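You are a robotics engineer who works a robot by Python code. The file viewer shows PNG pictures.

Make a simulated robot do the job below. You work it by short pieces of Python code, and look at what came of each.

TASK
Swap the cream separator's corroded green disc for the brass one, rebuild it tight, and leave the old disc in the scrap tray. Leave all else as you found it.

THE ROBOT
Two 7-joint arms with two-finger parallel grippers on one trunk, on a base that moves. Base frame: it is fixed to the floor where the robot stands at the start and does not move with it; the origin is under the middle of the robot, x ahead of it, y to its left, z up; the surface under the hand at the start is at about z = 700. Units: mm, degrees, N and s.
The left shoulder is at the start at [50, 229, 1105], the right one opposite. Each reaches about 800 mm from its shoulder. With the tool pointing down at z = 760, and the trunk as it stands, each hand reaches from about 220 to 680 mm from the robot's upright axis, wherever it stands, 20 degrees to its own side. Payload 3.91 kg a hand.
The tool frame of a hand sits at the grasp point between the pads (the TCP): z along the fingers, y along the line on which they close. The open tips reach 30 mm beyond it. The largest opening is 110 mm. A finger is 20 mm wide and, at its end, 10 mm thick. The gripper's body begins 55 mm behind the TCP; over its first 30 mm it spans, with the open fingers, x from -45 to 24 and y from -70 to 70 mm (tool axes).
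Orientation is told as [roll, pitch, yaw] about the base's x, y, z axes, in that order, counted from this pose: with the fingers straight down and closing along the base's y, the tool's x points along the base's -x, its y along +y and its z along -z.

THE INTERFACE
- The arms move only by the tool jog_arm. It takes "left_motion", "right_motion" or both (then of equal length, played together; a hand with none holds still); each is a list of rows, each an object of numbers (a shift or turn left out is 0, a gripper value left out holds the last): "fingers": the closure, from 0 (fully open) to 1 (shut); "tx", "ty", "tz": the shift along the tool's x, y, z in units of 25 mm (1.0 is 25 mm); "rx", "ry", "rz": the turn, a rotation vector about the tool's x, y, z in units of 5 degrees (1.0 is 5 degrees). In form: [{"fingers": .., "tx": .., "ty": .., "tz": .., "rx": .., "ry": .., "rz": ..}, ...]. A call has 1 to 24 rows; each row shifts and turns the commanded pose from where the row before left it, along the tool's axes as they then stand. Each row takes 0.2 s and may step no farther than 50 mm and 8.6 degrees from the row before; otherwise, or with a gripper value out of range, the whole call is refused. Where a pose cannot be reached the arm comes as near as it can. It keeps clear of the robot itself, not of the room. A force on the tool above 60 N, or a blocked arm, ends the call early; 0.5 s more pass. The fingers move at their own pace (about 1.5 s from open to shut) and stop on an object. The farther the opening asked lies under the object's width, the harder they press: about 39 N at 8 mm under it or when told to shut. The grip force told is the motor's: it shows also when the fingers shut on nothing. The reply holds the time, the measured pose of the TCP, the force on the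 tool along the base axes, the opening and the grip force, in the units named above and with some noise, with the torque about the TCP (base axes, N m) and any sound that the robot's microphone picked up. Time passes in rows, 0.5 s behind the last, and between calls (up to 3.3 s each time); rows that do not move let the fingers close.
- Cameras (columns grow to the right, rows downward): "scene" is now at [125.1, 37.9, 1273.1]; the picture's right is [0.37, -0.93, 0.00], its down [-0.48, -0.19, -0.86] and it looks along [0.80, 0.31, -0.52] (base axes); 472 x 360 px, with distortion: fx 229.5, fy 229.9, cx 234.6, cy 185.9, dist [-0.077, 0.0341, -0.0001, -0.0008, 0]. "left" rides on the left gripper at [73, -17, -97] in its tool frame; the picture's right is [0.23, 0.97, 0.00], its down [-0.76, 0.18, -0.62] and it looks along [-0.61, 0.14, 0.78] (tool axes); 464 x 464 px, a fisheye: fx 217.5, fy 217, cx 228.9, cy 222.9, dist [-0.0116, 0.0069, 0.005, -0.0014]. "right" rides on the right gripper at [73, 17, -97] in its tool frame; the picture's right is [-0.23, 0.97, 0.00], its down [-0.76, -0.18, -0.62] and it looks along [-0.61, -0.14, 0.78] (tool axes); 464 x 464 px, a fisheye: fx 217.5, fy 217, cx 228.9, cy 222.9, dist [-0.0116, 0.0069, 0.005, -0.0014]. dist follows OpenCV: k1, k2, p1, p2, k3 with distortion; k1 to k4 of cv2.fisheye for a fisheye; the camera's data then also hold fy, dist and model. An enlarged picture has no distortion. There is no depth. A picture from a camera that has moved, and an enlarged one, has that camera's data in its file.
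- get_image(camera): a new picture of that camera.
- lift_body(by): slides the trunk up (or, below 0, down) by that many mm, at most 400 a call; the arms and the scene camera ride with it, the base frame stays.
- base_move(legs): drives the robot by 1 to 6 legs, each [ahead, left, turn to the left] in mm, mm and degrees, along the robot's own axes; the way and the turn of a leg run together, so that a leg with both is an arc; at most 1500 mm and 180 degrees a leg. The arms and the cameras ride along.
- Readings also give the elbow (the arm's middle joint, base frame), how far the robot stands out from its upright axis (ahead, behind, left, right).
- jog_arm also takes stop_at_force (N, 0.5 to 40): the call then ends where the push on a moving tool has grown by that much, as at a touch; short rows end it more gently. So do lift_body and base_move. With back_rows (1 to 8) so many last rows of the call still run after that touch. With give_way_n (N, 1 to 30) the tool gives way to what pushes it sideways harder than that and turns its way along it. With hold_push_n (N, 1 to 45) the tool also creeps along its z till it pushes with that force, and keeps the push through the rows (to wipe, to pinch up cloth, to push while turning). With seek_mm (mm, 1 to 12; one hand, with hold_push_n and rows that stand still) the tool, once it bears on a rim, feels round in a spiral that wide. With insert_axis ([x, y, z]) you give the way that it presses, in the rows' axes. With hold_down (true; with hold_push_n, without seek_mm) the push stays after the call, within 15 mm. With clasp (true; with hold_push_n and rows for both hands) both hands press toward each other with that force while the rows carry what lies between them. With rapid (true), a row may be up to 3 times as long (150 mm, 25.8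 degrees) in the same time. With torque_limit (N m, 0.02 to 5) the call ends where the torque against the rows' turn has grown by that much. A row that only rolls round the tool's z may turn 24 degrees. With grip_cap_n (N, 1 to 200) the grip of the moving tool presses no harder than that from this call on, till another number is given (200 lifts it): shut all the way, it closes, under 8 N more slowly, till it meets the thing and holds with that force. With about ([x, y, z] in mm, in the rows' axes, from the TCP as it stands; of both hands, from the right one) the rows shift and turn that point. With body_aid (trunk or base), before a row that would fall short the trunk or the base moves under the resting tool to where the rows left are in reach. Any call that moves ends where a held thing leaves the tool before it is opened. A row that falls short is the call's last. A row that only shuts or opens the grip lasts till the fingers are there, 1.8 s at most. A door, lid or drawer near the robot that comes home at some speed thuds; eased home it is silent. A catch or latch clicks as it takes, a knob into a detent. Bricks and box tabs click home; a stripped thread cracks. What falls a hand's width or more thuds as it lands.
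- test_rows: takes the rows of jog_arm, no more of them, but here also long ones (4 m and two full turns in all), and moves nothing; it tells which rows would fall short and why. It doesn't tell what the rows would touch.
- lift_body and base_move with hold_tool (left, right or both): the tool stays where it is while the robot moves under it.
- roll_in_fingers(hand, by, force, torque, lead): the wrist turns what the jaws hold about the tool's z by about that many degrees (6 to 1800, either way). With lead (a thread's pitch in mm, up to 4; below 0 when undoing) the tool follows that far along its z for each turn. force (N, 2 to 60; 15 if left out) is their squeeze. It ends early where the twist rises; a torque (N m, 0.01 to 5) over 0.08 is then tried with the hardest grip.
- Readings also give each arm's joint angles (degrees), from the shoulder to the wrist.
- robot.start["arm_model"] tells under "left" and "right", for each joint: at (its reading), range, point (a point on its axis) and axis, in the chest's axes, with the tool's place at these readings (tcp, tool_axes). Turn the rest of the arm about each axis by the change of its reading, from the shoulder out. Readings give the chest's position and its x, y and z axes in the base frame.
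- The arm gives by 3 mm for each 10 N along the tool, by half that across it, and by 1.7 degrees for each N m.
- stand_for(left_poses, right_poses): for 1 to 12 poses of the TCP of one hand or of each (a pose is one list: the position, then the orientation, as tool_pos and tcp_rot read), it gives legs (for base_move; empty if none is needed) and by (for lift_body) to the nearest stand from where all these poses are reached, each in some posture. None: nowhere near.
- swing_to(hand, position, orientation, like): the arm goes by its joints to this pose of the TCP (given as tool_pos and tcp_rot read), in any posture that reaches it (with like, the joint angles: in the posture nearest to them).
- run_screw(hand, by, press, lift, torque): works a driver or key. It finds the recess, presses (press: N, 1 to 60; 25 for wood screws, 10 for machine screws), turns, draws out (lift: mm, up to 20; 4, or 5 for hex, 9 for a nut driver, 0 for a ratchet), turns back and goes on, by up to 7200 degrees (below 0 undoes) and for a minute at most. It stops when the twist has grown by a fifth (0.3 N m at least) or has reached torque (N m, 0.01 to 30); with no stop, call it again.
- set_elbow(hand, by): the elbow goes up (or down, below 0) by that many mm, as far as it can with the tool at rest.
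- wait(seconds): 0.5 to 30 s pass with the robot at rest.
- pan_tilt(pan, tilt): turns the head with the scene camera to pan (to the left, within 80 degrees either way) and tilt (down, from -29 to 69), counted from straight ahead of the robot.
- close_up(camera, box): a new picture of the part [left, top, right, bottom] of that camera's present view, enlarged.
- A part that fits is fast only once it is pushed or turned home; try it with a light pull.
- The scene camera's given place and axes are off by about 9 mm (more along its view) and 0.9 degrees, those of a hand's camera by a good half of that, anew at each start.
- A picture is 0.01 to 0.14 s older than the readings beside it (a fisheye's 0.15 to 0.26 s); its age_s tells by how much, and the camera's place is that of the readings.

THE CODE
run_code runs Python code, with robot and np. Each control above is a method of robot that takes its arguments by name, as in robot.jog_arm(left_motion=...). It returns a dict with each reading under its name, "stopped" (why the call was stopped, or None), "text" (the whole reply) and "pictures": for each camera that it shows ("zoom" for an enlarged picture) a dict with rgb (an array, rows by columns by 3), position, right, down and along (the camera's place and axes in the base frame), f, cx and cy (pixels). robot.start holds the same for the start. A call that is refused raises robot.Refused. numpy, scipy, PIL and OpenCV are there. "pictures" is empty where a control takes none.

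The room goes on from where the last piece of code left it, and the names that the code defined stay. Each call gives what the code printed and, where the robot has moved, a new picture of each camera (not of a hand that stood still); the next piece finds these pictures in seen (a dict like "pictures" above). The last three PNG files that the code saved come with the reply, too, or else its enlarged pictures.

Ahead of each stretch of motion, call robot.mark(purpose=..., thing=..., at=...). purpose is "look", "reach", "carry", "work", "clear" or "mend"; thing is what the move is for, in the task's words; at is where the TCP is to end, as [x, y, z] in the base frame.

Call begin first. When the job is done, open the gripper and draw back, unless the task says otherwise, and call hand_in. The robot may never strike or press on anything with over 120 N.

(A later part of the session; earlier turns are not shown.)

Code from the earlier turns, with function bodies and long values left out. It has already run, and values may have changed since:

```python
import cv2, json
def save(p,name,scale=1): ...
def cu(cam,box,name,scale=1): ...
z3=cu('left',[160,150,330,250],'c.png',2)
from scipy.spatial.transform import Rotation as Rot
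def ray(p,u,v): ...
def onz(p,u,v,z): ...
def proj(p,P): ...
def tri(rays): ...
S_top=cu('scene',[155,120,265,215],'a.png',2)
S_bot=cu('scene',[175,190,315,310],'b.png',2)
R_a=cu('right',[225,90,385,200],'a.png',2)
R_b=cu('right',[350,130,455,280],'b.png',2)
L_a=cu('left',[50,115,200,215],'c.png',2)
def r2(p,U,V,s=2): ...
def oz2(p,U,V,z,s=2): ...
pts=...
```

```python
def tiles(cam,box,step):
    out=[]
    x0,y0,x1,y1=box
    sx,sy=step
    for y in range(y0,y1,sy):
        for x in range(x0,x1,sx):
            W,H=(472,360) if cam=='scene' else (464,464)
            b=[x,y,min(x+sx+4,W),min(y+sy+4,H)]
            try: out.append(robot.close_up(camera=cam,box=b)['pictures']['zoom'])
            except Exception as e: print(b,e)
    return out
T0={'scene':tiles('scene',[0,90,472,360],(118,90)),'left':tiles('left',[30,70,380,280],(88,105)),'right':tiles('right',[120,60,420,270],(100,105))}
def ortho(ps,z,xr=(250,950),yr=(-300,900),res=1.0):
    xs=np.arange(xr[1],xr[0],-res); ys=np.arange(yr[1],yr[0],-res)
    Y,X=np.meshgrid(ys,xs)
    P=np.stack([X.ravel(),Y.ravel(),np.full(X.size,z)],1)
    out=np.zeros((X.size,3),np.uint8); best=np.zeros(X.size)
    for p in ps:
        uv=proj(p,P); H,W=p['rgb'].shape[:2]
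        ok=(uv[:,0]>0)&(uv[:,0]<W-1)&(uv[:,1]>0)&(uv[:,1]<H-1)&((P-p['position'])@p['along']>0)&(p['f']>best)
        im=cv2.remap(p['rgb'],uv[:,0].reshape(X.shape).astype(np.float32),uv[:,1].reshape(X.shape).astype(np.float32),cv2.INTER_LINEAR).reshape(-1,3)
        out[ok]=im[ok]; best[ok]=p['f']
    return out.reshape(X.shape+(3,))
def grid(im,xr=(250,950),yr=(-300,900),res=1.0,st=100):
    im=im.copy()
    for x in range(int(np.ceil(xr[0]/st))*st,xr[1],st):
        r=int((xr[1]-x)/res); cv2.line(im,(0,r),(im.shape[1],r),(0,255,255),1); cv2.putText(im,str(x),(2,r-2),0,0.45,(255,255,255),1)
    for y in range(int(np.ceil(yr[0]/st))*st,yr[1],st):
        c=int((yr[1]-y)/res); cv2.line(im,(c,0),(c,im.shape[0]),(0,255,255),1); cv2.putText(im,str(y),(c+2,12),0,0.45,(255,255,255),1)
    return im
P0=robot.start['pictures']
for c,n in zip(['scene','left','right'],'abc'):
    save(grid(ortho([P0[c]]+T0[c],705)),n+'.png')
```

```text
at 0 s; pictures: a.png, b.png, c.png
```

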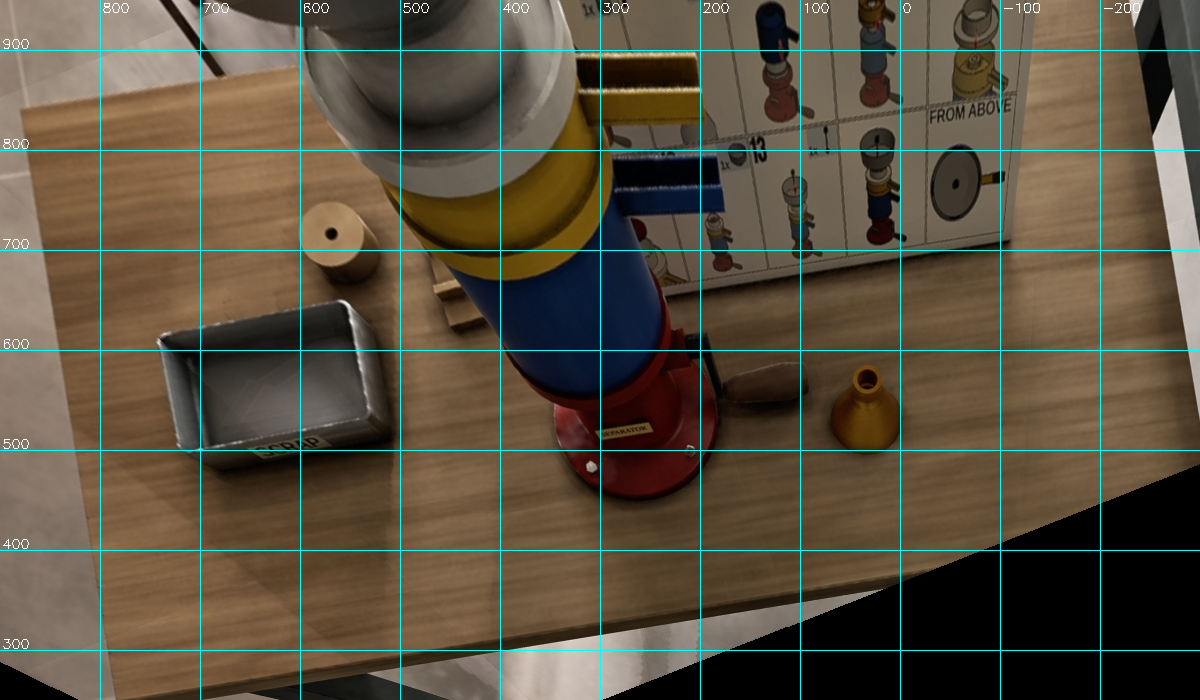

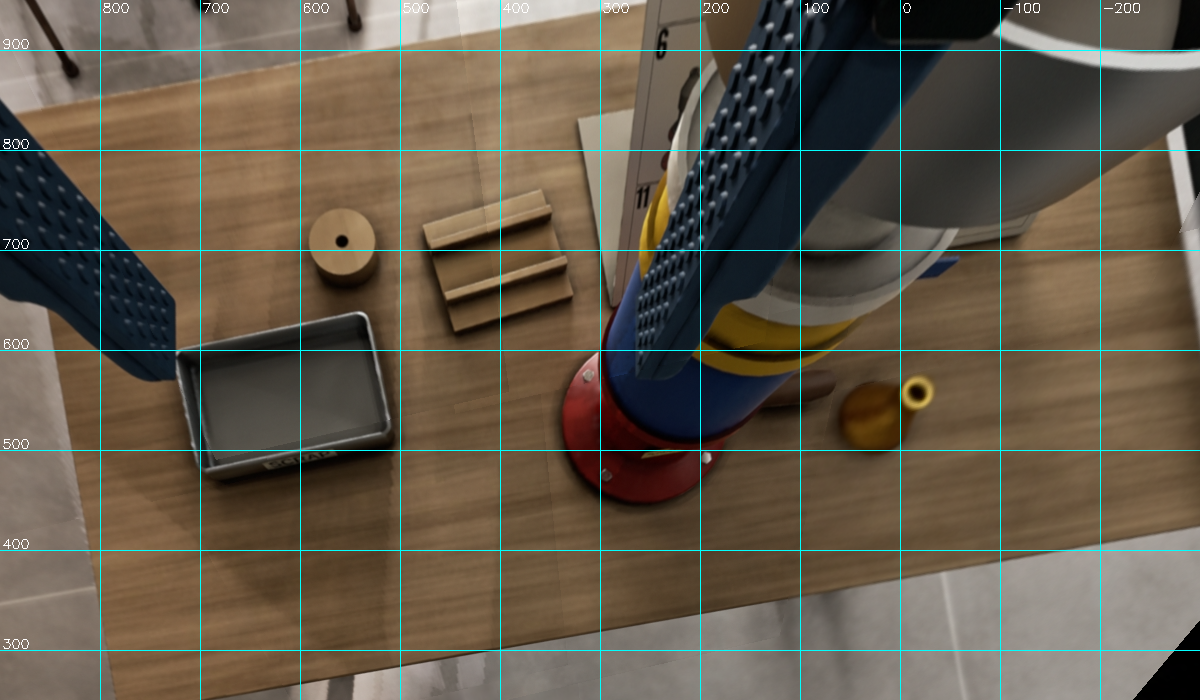

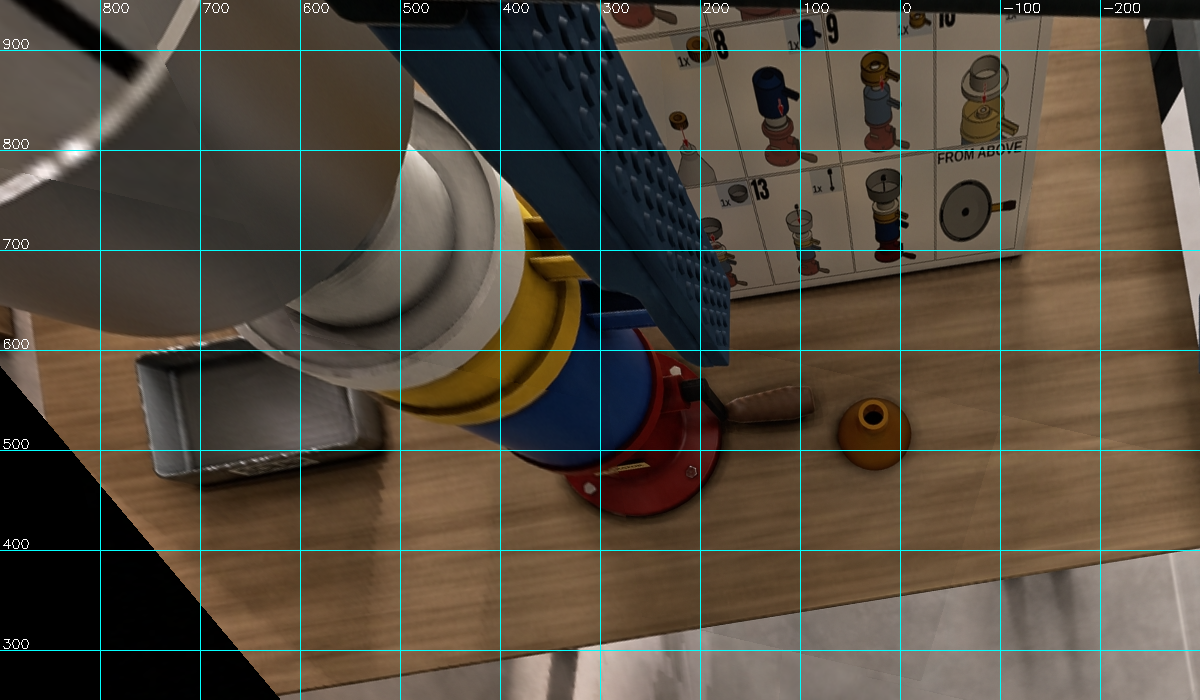

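```python
a=cu('right',[140,5,300,70],'a.png',2)
b=cu('left',[95,20,215,70],'b.png',2)
Rf,Lf=a,b
for c in ['left','right']:
    p=P0[c]
    print(c, proj(p,[[100,0,700],[150,0,700],[200,0,700],[150,0,900],[200,0,1000],[100,100,0],[100,-100,0]]))
save(P0['right'],'c.png',2)
```

```text
left [[ 81.3  -1.8]
 [ 78.1  15.5]
 [ 75.5  33.2]
 [ 19.1   4.2]
 [-27.8  30. ]
 [177.4  34.7]
 [142.   32.9]]
right [[201.5 -13. ]
 [206.6   4.3]
 [211.9  22.4]
 [193.5 -34.4]
 [190.1 -39.9]
 [236.3  32.8]
 [198.3  41.5]]
at 0 s; pictures: a.png, b.png, c.png
```

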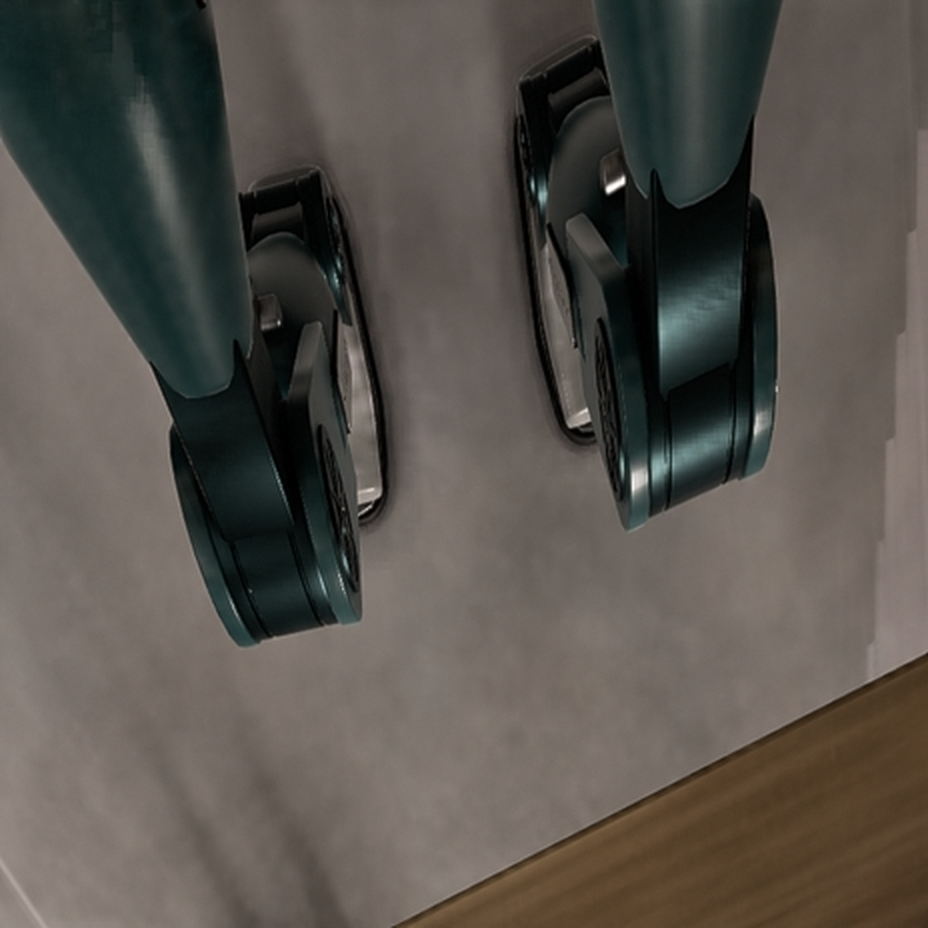

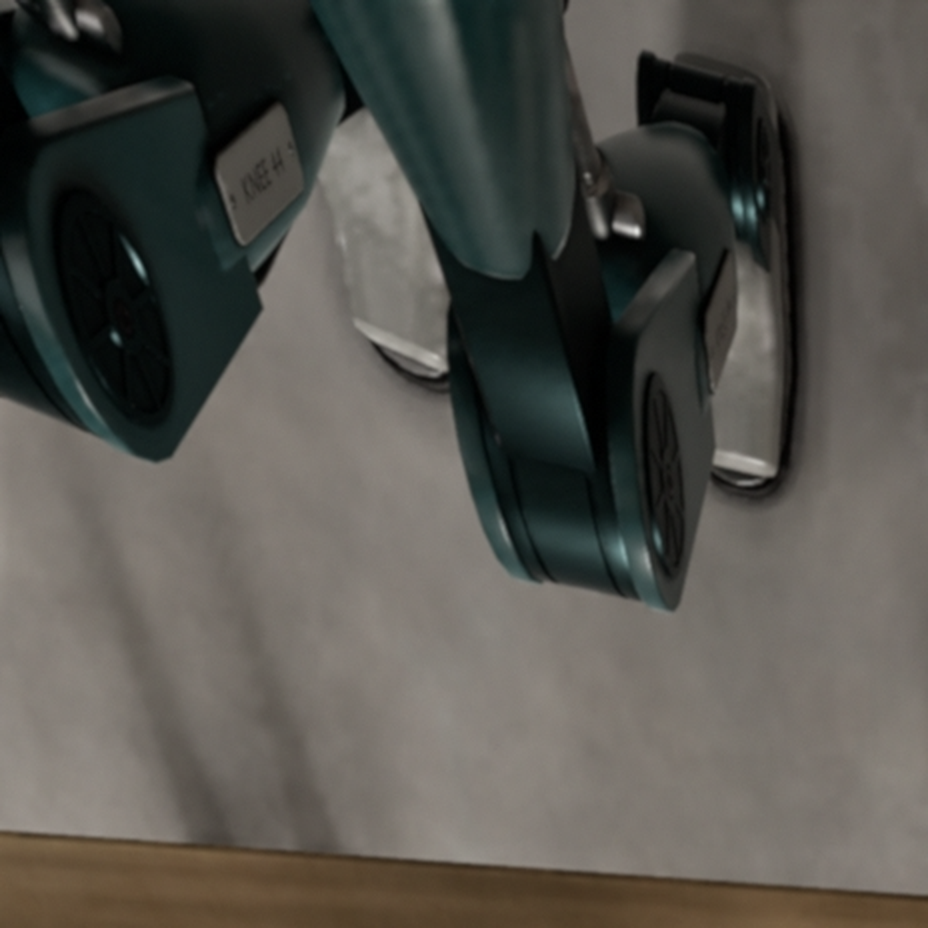

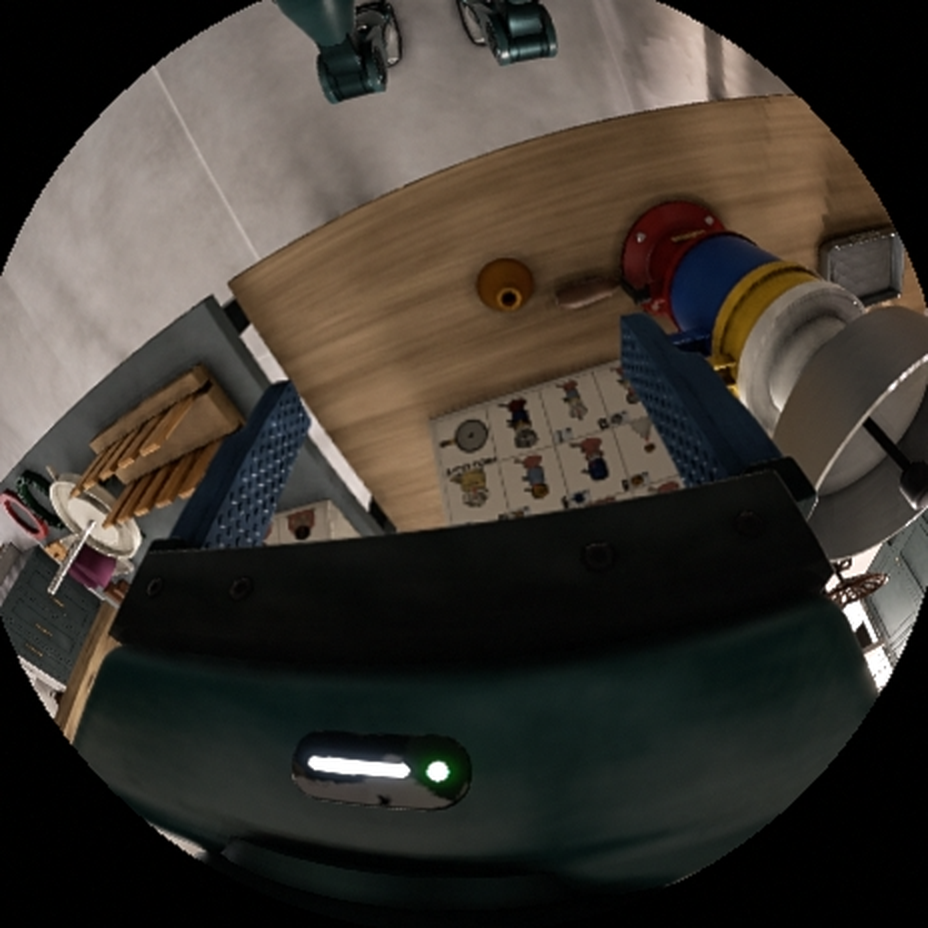

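```python
print('knee outer',tri([r2(Rf,765,472),r2(Lf,675,608)]))
print('knee inner',tri([r2(Rf,632,528),r2(Lf,520,578)]))
print('thigh end',tri([r2(Rf,685,205),r2(Lf,500,277)]))
# thigh top rays
for p,U,V in [(Rf,690,5),(Lf,440,5)]:
    o,d=r2(p,U,V); print([ (o+d*(z-o[2])/d[2]) for z in (500,600,700)])
# table edge
for U,V in [(0,832),(927,896)]: print(oz2(Lf,U,V,705))
# under table
a=cu('scene',[0,250,150,360],'a.png',2)
b=cu('left',[5,195,110,300],'b.png',2)
L_top=b
S_sep=cu('scene',[150,170,280,300],'c.png',2)
```

```text
knee outer (array([203.7, 202.9, 460.9]), [7.3, 7.3])
knee inner (array([209.9, 114.6, 460.6]), [9.4, 9.4])
thigh end (array([123.2, 145.1, 539.1]), [9.9, 9.9])
[array([ 44.7, 159.6, 500. ]), array([ 85.6, 138.5, 600. ]), array([126.5, 117.4, 700. ])]
[array([ 57.6, 115.1, 500. ]), array([ 90.2, 156.5, 600. ]), array([122.8, 197.9, 700. ])]
[376.  -22.3 705. ]
[303.9 386.4 705. ]
at 0 s; pictures: a.png, b.png, c.png
```

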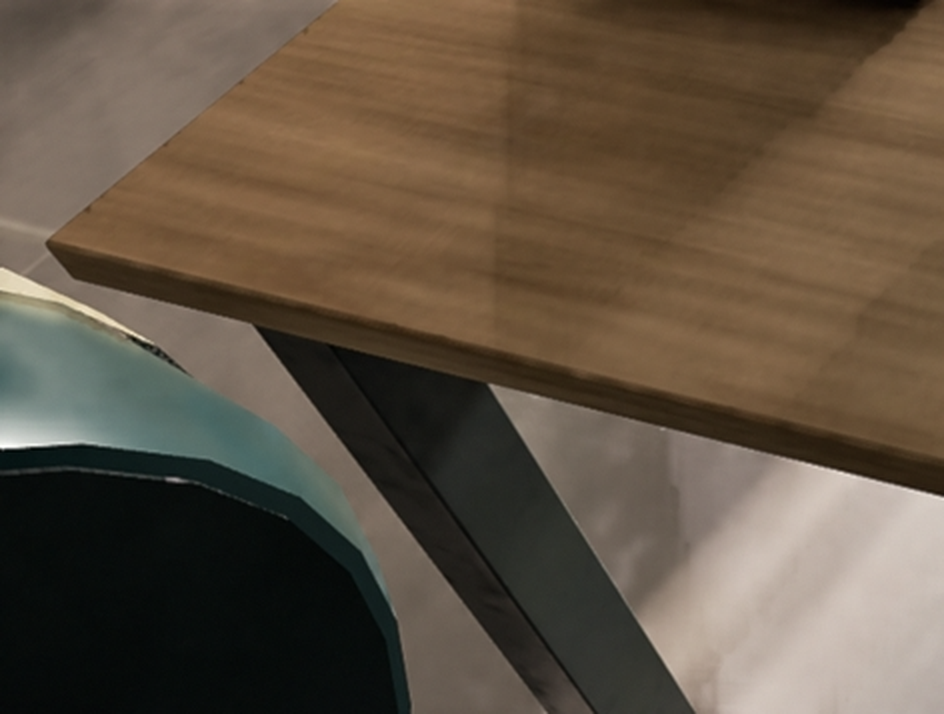

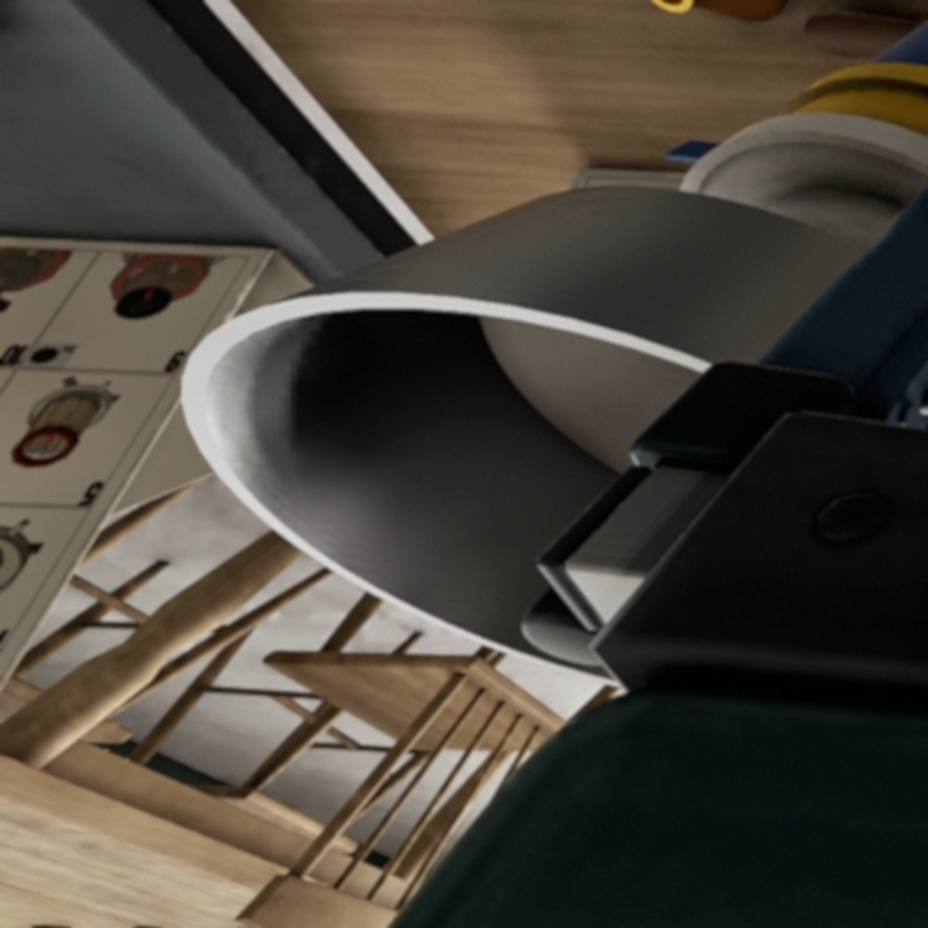

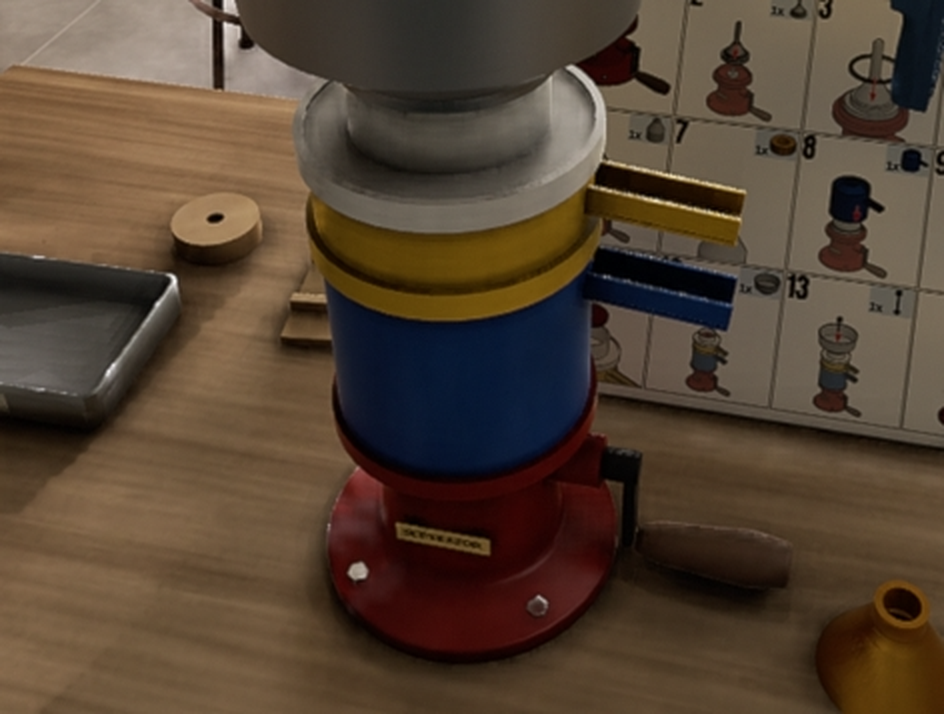

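```python
from scipy.optimize import least_squares
def circ(c,z,r,n=120):
    t=np.linspace(0,2*np.pi,n); return np.stack([c[0]+r*np.cos(t),c[1]+r*np.sin(t),np.full(n,z)],1)
def fitcirc(obs,c=None,x0=(1000,60),c0=(518,259)):
    def res(x):
        cc=c if c is not None else x[2:4]
        out=[]
        for p,U,V in obs:
            q=oz2(p,U,V,x[0]); out.append(np.hypot(q[0]-cc[0],q[1]-cc[1])-x[1])
        return out
    s=least_squares(res,list(x0)+([] if c is not None else list(c0)))
    return s.x,np.round(s.fun,1)
rim=[(S_top,128,215),(S_top,779,200),(S_top,450,322),(S_top,450,84),(S_top,200,290),(S_top,700,280),(S_top,200,138),(S_top,700,122)]
rimL=[(L_top,182,390),(L_top,380,293),(L_top,600,327),(L_top,300,548),(L_top,500,648),(L_top,230,318)]
rimR=[(R_b,700,700),(R_b,600,762),(R_b,850,632),(R_b,620,900),(R_b,800,868)]
print('rim S',fitcirc(rim,c=(518,259)))
print('rim SL',fitcirc(rim+rimL))
print('rim SLR',fitcirc(rim+rimL+rimR))
C=(518,259)
for n,o in dict(
 tank_low=[(S_top,195,420),(S_top,300,485),(S_top,470,508),(S_top,640,468),(S_top,738,400)],
 cham_top=[(S_top,261,560),(S_top,694,545),(S_top,480,661),(S_top,330,635),(S_top,630,620),(S_top,300,487),(S_top,660,475)],
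 cham_bot=[(S_top,266,595),(S_top,692,580),(S_top,480,697),(S_top,330,668),(S_top,630,655)],
 collar_bot=[(S_top,336,560),(S_top,617,555),(S_top,480,617),(S_top,390,602),(S_top,570,597)],
 collar_top=[(S_top,330,495),(S_top,480,531),(S_top,400,521),(S_top,570,515),(S_top,622,482)],
 yel_skirt_top=[(S_sep,306,212),(S_sep,340,268),(S_sep,450,294),(S_sep,560,266),(S_sep,601,215)],
 yel_skirt_bot=[(S_sep,311,245),(S_sep,345,295),(S_sep,450,321),(S_sep,560,293),(S_sep,598,250)],
 red_top=[(S_sep,332,400),(S_sep,370,455),(S_sep,465,480),(S_sep,560,452),(S_sep,597,390)],
 flange=[(S_sep,328,535),(S_sep,380,632),(S_sep,470,660),(S_sep,570,622),(S_sep,617,530)],
).items(): print(n,fitcirc(o,c=C))
```

```text
rim S (array([1102.2,   88.8]), array([-6.4,  5.4, -1.3,  2.1, -4. ,  6.1, -4.4,  2.4]))
rim SL (array([1103.8,   88.2,  521.3,  251.5]), array([ 1.9, -1.8,  2.3, -1.9,  3.9,  3.5,  0.2, -6.7, -2.7, -3.8, -1.8,
        3.1,  7.4, -3.6]))
rim SLR (array([1104.6,   90.5,  524.1,  255.4]), array([ -1.5,  -0.6,   5.8, -11. ,   4.5,   7.2,  -7.4, -10.5,  -1. ,
        -1.9,  -1.3,   2. ,   3.2,  -1.3,  -3.7,  -2.1,  -2.1,   3.3,
        18.4]))
tank_low (array([1047.7,   80.4]), array([-5.5, -4.3,  1.4,  2.3,  6. ]))
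cham_top (array([988.5,  66.5]), array([-5.3,  5.7, -0.1, -4.4,  3.4, -4.2,  4.9]))
cham_bot (array([975.8,  66.1]), array([-4.9,  5.6,  0.1, -4.3,  3.6]))
collar_bot (array([987.6,  44.1]), array([-4.8,  5.4,  0. , -4.5,  4. ]))
collar_top (array([1023.8,   53.6]), array([-6.5,  1.6, -3.9,  4.8,  4.1]))
yel_skirt_top (array([942.2,  65.1]), array([-3.8, -4.2, -1.7,  4.1,  5.6]))
yel_skirt_bot (array([927.2,  64.6]), array([-3.9, -4.3, -1.9,  4.2,  5.9]))
red_top (array([1273.1,  450.8]), array([0., 0., 0., 0., 0.]))
flange (array([1273.1,  450.8]), array([0., 0., 0., 0., 0.]))
at 0 s; pictures: none, as the robot has not moved
```

```python
AM=robot.start['arm_model']
R0=np.diag([-1.,1,-1])
def rpy2R(rpy): return Rot.from_euler('xyz',rpy,degrees=True).as_matrix()@R0
def R2rpy(R): return Rot.from_matrix(R@R0.T).as_euler('xyz',degrees=True)
def fk(h,q,pts=False):
    m=AM[h]; R=np.eye(3); t=np.zeros(3); P=[]
    for i in range(7):
        a=np.array(m['axis'][i]); p=np.array(m['point'][i]); P.append(R@p+t)
        Ri=Rot.from_rotvec(a/np.linalg.norm(a)*np.radians(q[i]-m['at'][i])).as_matrix()
        t=t+R@(p-Ri@p); R=R@Ri
    out=(R@np.array(m['tcp'])+t, R@np.array(m['tool_axes']).T)
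    return out+(P,) if pts else out
def ik(h,pos,R,chest,head,q0=None,n=6):
    Rz=Rot.from_euler('z',head,degrees=True).as_matrix()
    pl=Rz.T@(np.array(pos,float)-chest); Rl=Rz.T@R
    rg=np.array(AM[h]['range']); mid=rg.mean(1); half=(rg[:,1]-rg[:,0])/2
    def res(q):
        p,Rq=fk(h,q)
        return np.r_[p-pl,Rot.from_matrix(Rq@Rl.T).as_rotvec()*300,0.5*((q-mid)/half)**5]
    best=None; rng=np.random.default_rng(0)
    for k in range(n):
        s0=np.clip(np.array(q0 if q0 is not None else AM[h]['at'])+(rng.normal(0,35,7) if k else 0),rg[:,0]+1,rg[:,1]-1)
        s=least_squares(res,s0,bounds=(rg[:,0],rg[:,1]),max_nfev=60)
        if best is None or s.cost<best.cost: best=s
    return np.round(best.x),round(float(np.linalg.norm(best.fun[:6])),1)
TH=10.0; C=np.array([520.,257.])
uu=np.array([np.cos(np.radians(TH)),np.sin(np.radians(TH))]); vv=np.array([-uu[1],uu[0]])
def W(u,v,z): return np.r_[C+u*uu+v*vv,z]
ch=W(-390,20,1104); print(ch)
for n,h,p,y in [('plug','left',W(0,0,1118),0),('plug up','left',W(0,0,1215),0),('plug up-30','left',W(0,0,1215),-30),('block','left',W(227,258,810),0),('blockup','left',W(227,258,860),0),('rails','left',W(194,112,755),0),
  ('tank R','right',W(0,-87,1095),0),('tank R up','right',W(0,-87,1150),0),('tank park','right',W(-40,-480,790),0),('tank L','left',W(0,87,1095),0),('tank parkL','left',W(-90,440,790),0),
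  ('tray','left',W(87,336,760),0),('yel park','left',W(-100,240,750),0),('brass L','left',W(-35,-226,760),-30),('brass R','right',W(-35,-226,760),0),('nut R','right',W(0,0,960),0),('nutR45','right',W(0,0,960),45)]:
    print(n,ik(h,p,rpy2R([0,0,TH+y]),ch,TH,n=3))
```

```text
[ 132.5  209.  1104. ]
plug (array([127.,  10., -97.,  88., 126., -92.,  75.]), 0.0)
plug up (array([ 137.,    6.,  -98.,   72.,  136., -102.,   67.]), 0.0)
plug up-30 (array([ 137.,    6.,  -98.,   72.,  136., -102.,   37.]), 0.0)
block (array([ 77.,  24., -83.,  46.,  80., -83.,  23.]), 0.0)
blockup (array([ 76.,  24., -70.,  50.,  71., -93.,  23.]), 0.0)
rails (array([ 69.,   9., -78.,  48.,  69., -82.,  38.]), 0.0)
tank R (array([ 134.,   31., -110.,  105.,  -53.,   87., -114.]), 0.0)
tank R up (array([ 141.,   29., -111.,   98.,  -46.,   92., -119.]), 0.0)
tank park (array([  51.,   89.,  -73.,  100.,  -95.,   68., -168.]), 0.0)
tank L (array([123.,  27., -96., 101., 121., -93.,  74.]), 0.0)
tank parkL (array([  3.,  96., -33., 120.,  80., -61.,  31.]), 0.0)
tray (array([ 51.,  52., -62.,  89.,  67., -86.,  33.]), 0.0)
yel park (array([ 49.,  62., -82., 131.,  56., -81.,  71.]), 0.0)
brass L (array([ 63., -23., -90.,  60.,  63., -83.,  54.]), 34.6)
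brass R (array([  68.,   61.,  -95.,  119., -112.,   74., -118.]), 0.0)
nut R (array([ 109.,   19., -102.,  105.,  -74.,   80.,  -97.]), 0.0)
nutR45 (array([ 103.,   20.,  -96.,  105.,  -78.,   85., -141.]), 0.0)
at 0 s; pictures: none, as the robot has not moved
```

```python
from scipy.spatial.transform import Slerp
ST={'r':robot.start}; LOG=[]
def upd(r,tag=''):
    ST['r']=r; LOG.append((tag,{k:v for k,v in r.items() if k not in('pictures','arm_model')})); return r
def pose(h,r=None):
    r=r or ST['r']; return np.array(r[h+'_tool_pos'],float), rpy2R(r[h+'_tcp_rot'])
def Ry(yaw,roll=0,pitch=0): return rpy2R([roll,pitch,yaw])
def show(r=None,hs=('left','right')):
    r=r or ST['r']
    print('t',r['clock'],'stopped:',r['stopped'])
    for h in hs:
        print(' ',h,r[h+'_tool_pos'],r[h+'_tcp_rot'],'F',r[h+'_ft_force'],'T',r[h+'_ft_torque'],'open',r[h+'_opening'],'g',r[h+'_grasp_force'],'q',r[h+'_joint angles'])
    ex=[l for l in r['text'].split('\n') if not any(l.startswith(s) for s in('left_','right_','clock','trunk travel','robot x','stands out','chest','head pan'))]
    print('  chest',r['chest position'],ex)
def dense(p0,R0_,wps,blend=40):
    # wps: list of (pos,R or None); rounded corners
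    P=[np.array(p0,float)]+[np.array(w[0],float) for w in wps]; Rs=[R0_]
    for w in wps: Rs.append(Rs[-1] if w[1] is None else w[1])
    n=len(P); pts=[P[0]]; par=[0.]
    bl=[0]+[min(blend if len(wps[i-1])<3 else wps[i-1][2],0.5*np.linalg.norm(P[i]-P[i-1]) if i>1 else 0.95*np.linalg.norm(P[i]-P[i-1]),0.5*np.linalg.norm(P[i+1]-P[i]) if i<n-2 else 0.95*np.linalg.norm(P[i+1]-P[i])) for i in range(1,n-1)]+[0]
    for i in range(n-1):
        L=max(np.linalg.norm(P[i+1]-P[i]),1e-6); a=bl[i]/L; b=1-bl[i+1]/L
        for s in np.linspace(a,b,40)[1:]: pts.append(P[i]+s*(P[i+1]-P[i])); par.append(i+s)
        if i<n-2 and bl[i+1]>0:
            L2=np.linalg.norm(P[i+2]-P[i+1]); a2=bl[i+1]/L2
            A=P[i]+b*(P[i+1]-P[i]); B=P[i+1]+a2*(P[i+2]-P[i+1])
            for t in np.linspace(0,1,30)[1:]:
                pts.append((1-t)**2*A+2*t*(1-t)*P[i+1]+t*t*B); par.append((1-t)*(i+b)+t*(i+1+a2))
    par=np.clip(par,0,n-1)
    return np.array(pts),np.array(par),Slerp(np.arange(n),Rot.from_matrix(np.array(Rs)))
def plan(h,wps,vmax=42,acc=14,blend=40,n=None,start=None,vend=0,wmax=7.5):
    p0,Rr=start if start is not None else pose(h)
    pts,par,sl=dense(p0,Rr,wps,blend); rr=sl(par)
    ds=np.maximum(np.linalg.norm(np.diff(pts,axis=0),axis=1),np.degrees((rr[:-1].inv()*rr[1:]).magnitude())*vmax/wmax)+1e-9
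    s=np.r_[0,np.cumsum(ds)]; L=s[-1]
    ss=np.linspace(0,L,800); sm=(ss[1:]+ss[:-1])/2
    v=np.minimum(vmax,np.minimum(np.sqrt(2*acc*sm),np.sqrt(2*acc*(L-sm)+vend**2)))
    t=np.r_[0,np.cumsum(np.diff(ss)/v)]
    N=max(int(np.ceil(t[-1])),n or 1)
    sk=np.interp(np.linspace(0,t[-1],N+1),t,ss)
    pk=np.stack([np.interp(sk,s,pts[:,j]) for j in range(3)],1); pr=np.interp(sk,s,par)
    return pk,sl(pr).as_matrix(),pr
def torows(pk,Rk,fing=None):
    rows=[]
    for i in range(len(pk)-1):
        t=Rk[i].T@(pk[i+1]-pk[i])/25; w=np.degrees(Rot.from_matrix(Rk[i].T@Rk[i+1]).as_rotvec())/5
        row=dict(tx=float(t[0]),ty=float(t[1]),tz=float(t[2]),rx=float(w[0]),ry=float(w[1]),rz=float(w[2]))
        if fing is not None and fing[i] is not None: row['fingers']=float(fing[i])
        rows.append(row)
    return rows
def fo(mm): return float(np.clip(1-mm/110,0,1))
def rows_for(h,wps,open_mm=None,open_from=0,**k):
    pk,Rk,pr=plan(h,wps,**k)
    f=None if open_mm is None else [fo(open_mm) if pr[i]>=open_from else None for i in range(len(pk)-1)]
    return torows(pk,Rk,f)
def test(h,rows):
    r=robot.test_rows(**{h+'_motion':rows}); print('test',h,len(rows),[l for l in r['text'].split('\n') if not any(l.startswith(s) for s in('left_','right_','clock','trunk travel','robot x','stands out','chest','head pan'))])
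def jog(h,rows,tag='',**k):
    assert len(rows)<=24,len(rows)
    return upd(robot.jog_arm(**{h+'_motion':rows},**k),tag)
rows=rows_for('right',[([385,-280,1160],Ry(0))])
test('right',rows)
robot.mark(purpose='reach',thing='cream separator',at=[385,-280,1160])
r=jog('right',rows); show()
V1={c:r['pictures'][c] for c in r['pictures']}; print(V1.keys())
```

```text
test right 10 ['every row is in reach']
t 2.5 stopped: None
  left [368.6, 434.4, 1132.4] [-0.1, 0.0, 0.1] F [-0.2, 0.3, -1.2] T [0.01, 0.02, 0.0] open 110.2 g 0.0 q [-4.0, 120.3, 18.8, 95.9, 122.0, -99.1, 14.7]
  right [385.7, -280.2, 1160.2] [0.0, -0.2, 0.0] F [0.1, 0.1, 0.2] T [0.02, -0.02, -0.02] open 109.9 g 0.0 q [135.6, 55.8, -102.3, 100.8, -59.6, 110.2, -132.3]
  chest [0.9, 0.6, 1104.6] ["right joints allow a turn about the tool's z of: [320.0, -40.0]"]
dict_keys([])
at 2 s; pictures: scene, right
```

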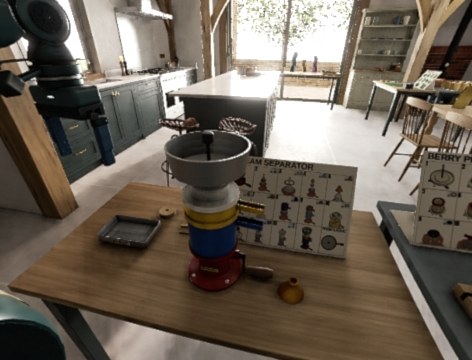

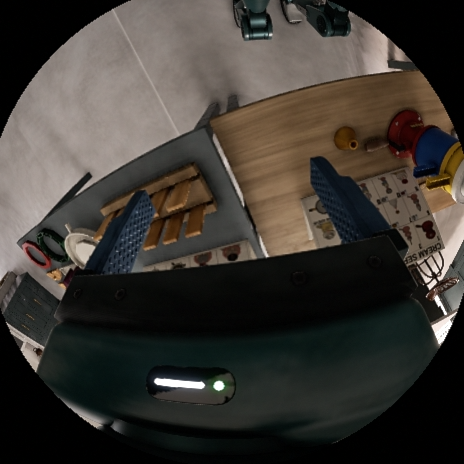

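```python
R1_a=cu('right',[375,160,430,215],'a.png',2)
R1_b=cu('right',[325,100,435,180],'b.png',2)
R1_c=cu('right',[298,185,368,245],'c.png',2)
R1=seen['right']
```

```text
at 2 s; pictures: a.png, b.png, c.png
```

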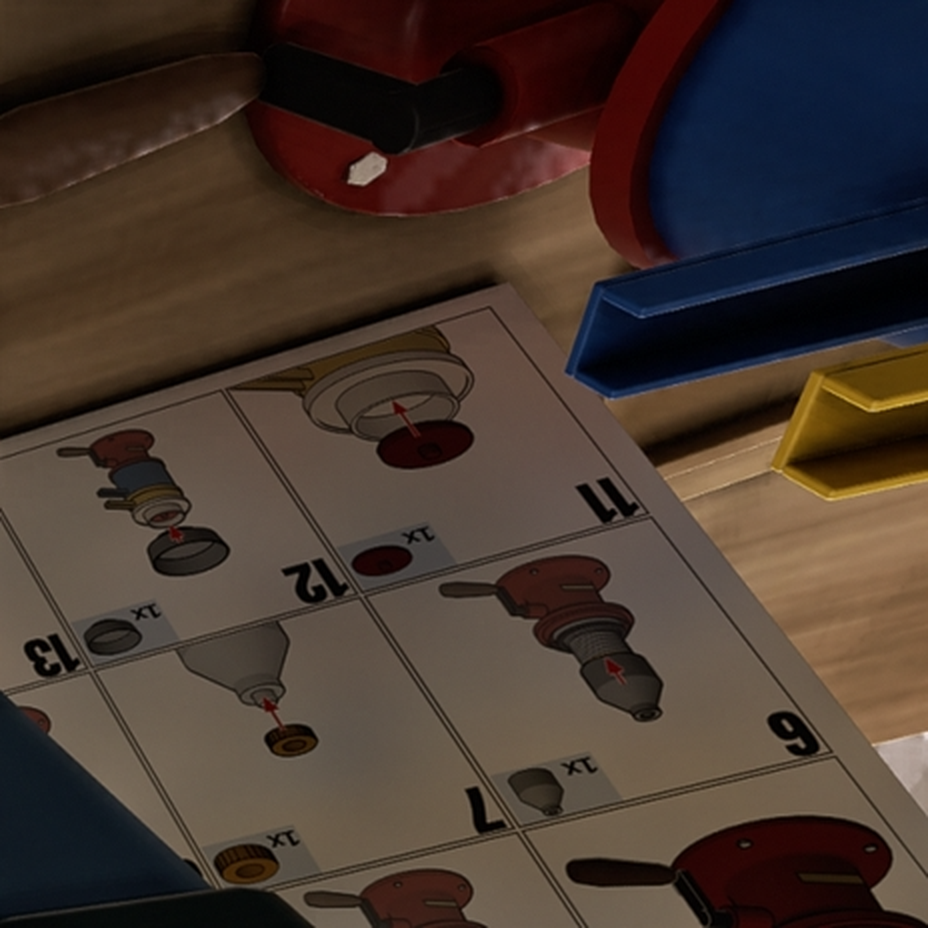

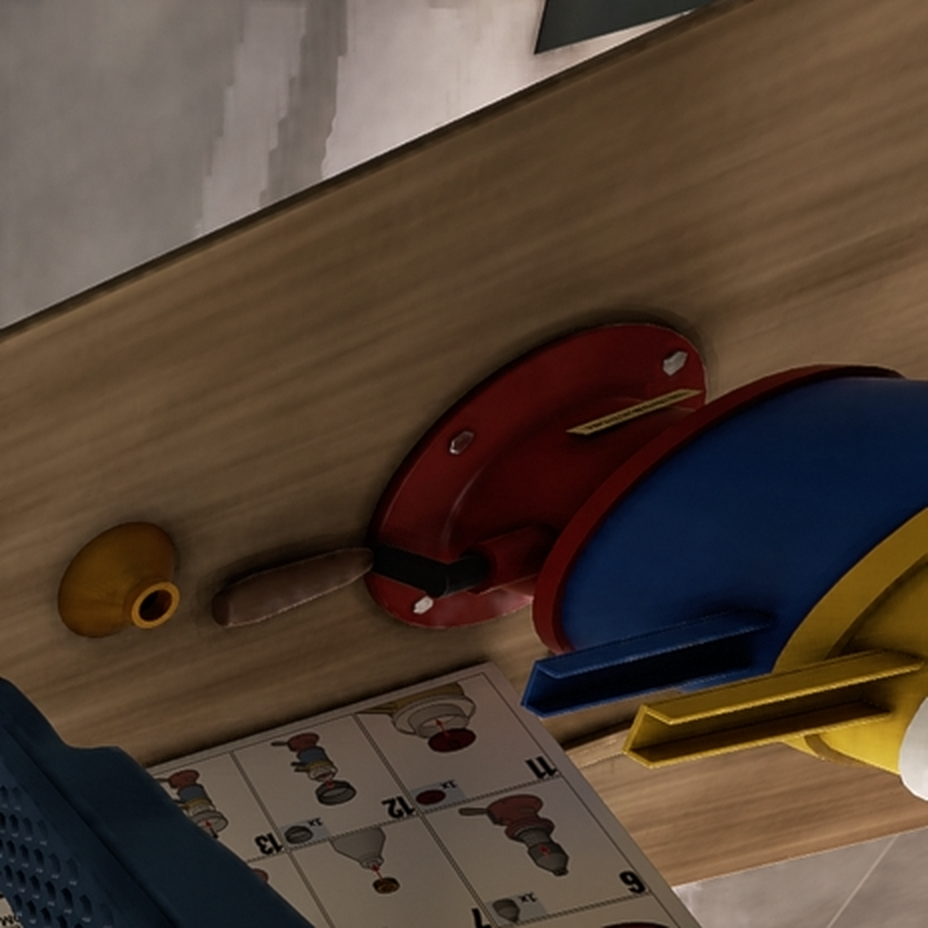

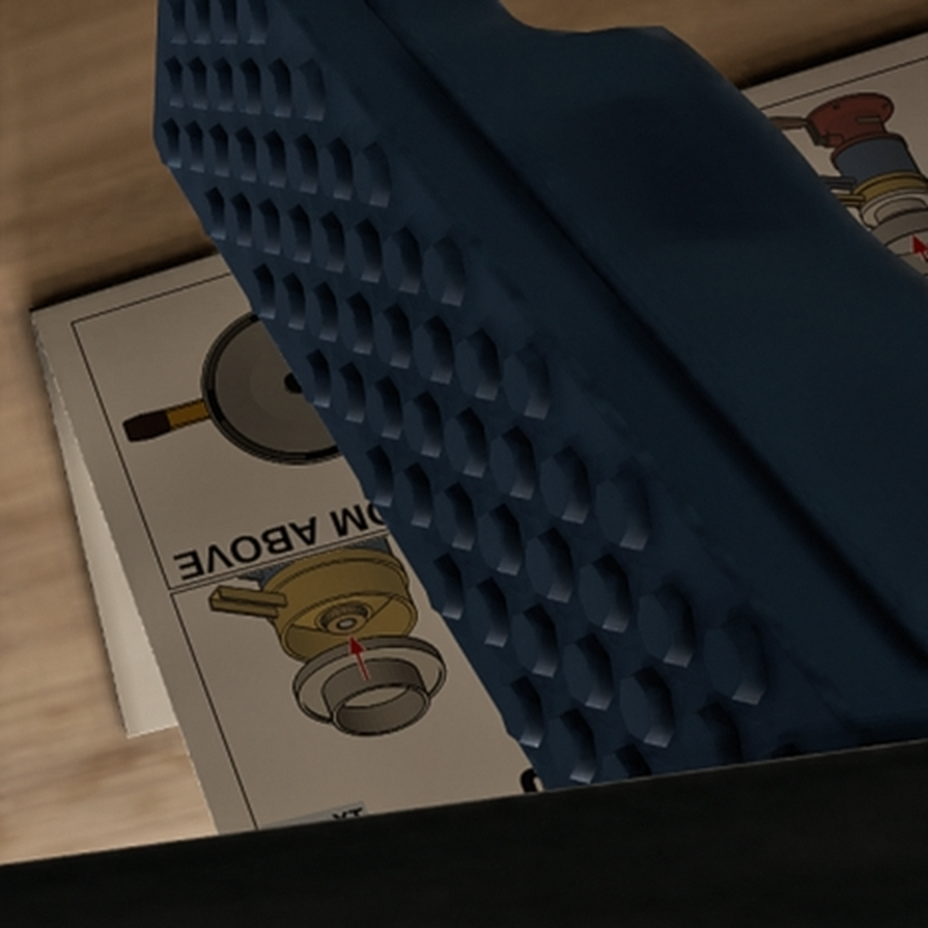

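```python
robot.mark(purpose='reach',thing='cream separator',at=[420,700,1132])
r=upd(robot.base_move(legs=[[146,201,10]]),'base'); show(); print(r['robot x, y, heading'],r['stands out'])
r=upd(robot.pan_tilt(pan=5,tilt=52),'head'); print(r['head pan, tilt'])
```

```text
t 5.2 stopped: None
  left [418.7, 702.3, 1133.0] [0.1, 0.0, 9.7] F [0.5, -0.8, 0.1] T [-0.03, 0.05, -0.01] open 110.2 g 0.0 q [-4.0, 120.3, 18.8, 95.9, 122.0, -99.1, 14.7]
  right [557.1, 0.9, 1159.3] [0.0, 0.0, 9.9] F [-0.1, -0.8, -0.8] T [0.0, 0.01, -0.03] open 109.9 g 0.0 q [135.5, 55.8, -102.2, 100.9, -59.6, 110.2, -132.2]
  chest [128.2, 210.7, 1104.8] []
[129.4, 210.6, 9.7] [434.0, 295.0, 562.0, 541.0]
[5.1, 52.0]
at 6 s; pictures: scene, right, left
```

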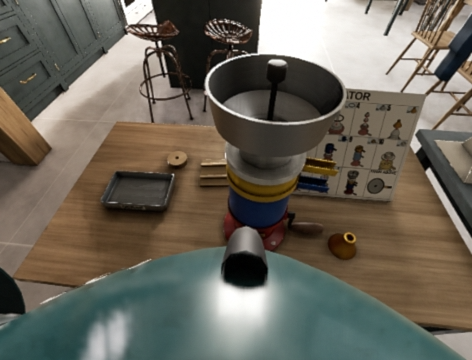

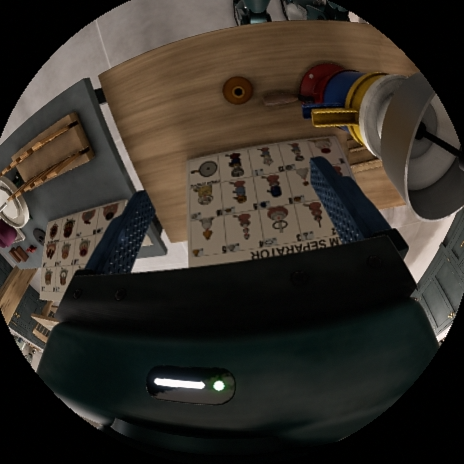

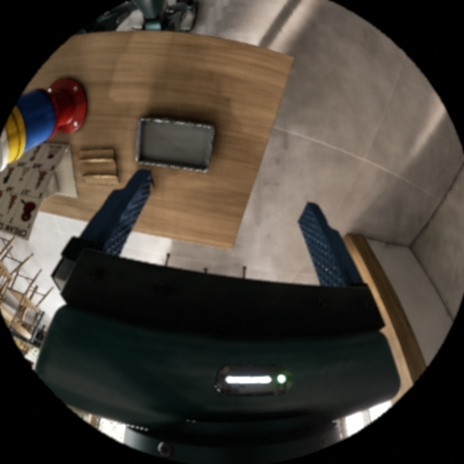

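```python
S2=seen['scene']; R2=seen['right']; L2=seen['left']
print({k:v for k,v in S2.items() if k!='rgb'})
S2_top=cu('scene',[195,45,355,165],'a.png',2)
S2_bot=cu('scene',[215,145,375,265],'b.png',2)
S2_left=cu('scene',[95,125,235,225],'c.png',2)
```

```text
{'position': array([ 239.1,  238. , 1237.9]), 'right': array([ 0.3, -1. ,  0. ]), 'down': array([-0.8, -0.2, -0.6]), 'along': array([ 0.6,  0.2, -0.8]), 'f': 229.5, 'cx': 234.6, 'cy': 185.9, 'fy': 229.9, 'dist': array([-0.1,  0. , -0. , -0. ,  0. ]), 'model': 'radial', 'age_s': 0.03}
at 6 s; pictures: a.png, b.png, c.png
```

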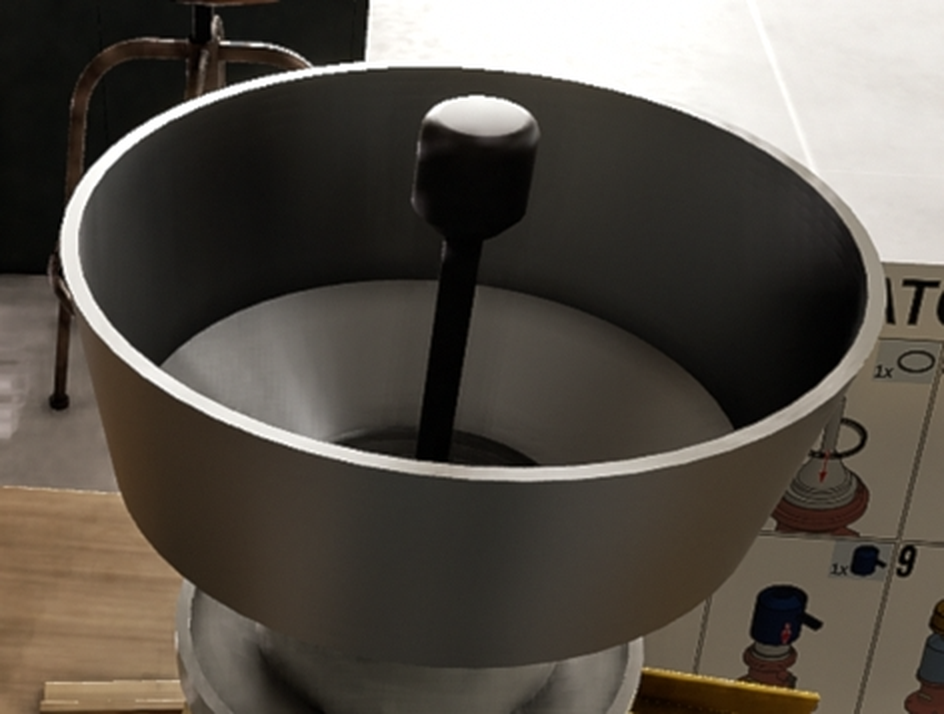

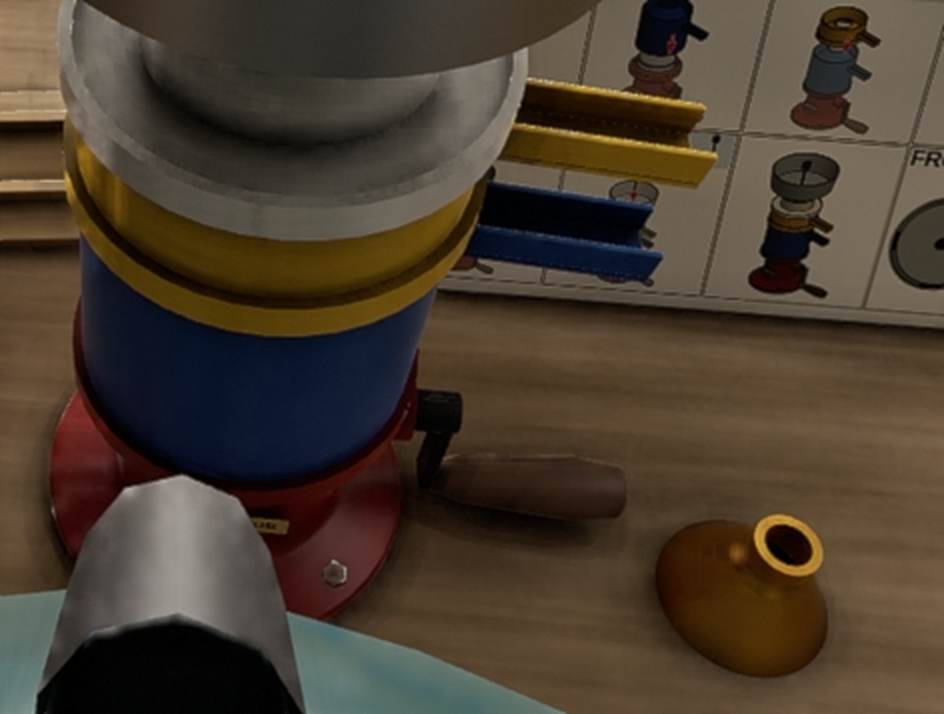

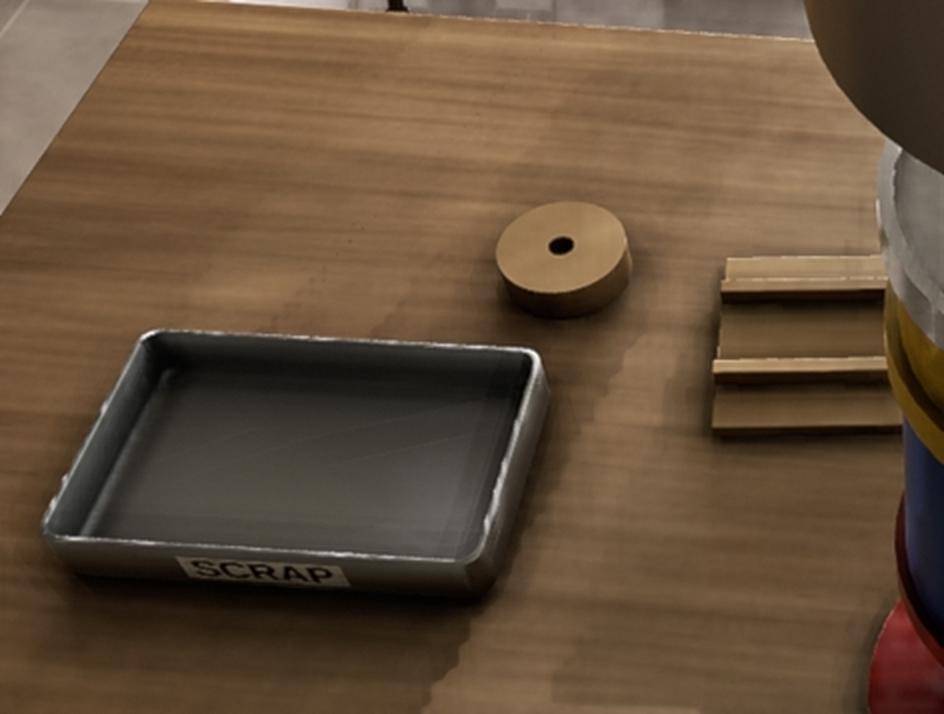

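```python
R2_a=cu('right',[215,55,375,150],'a.png',2)
L2_a=cu('left',[45,70,135,195],'b.png',2)
R2_c=cu('right',[180,135,345,265],'c.png',2)
```

```text
at 6 s; pictures: a.png, b.png, c.png
```

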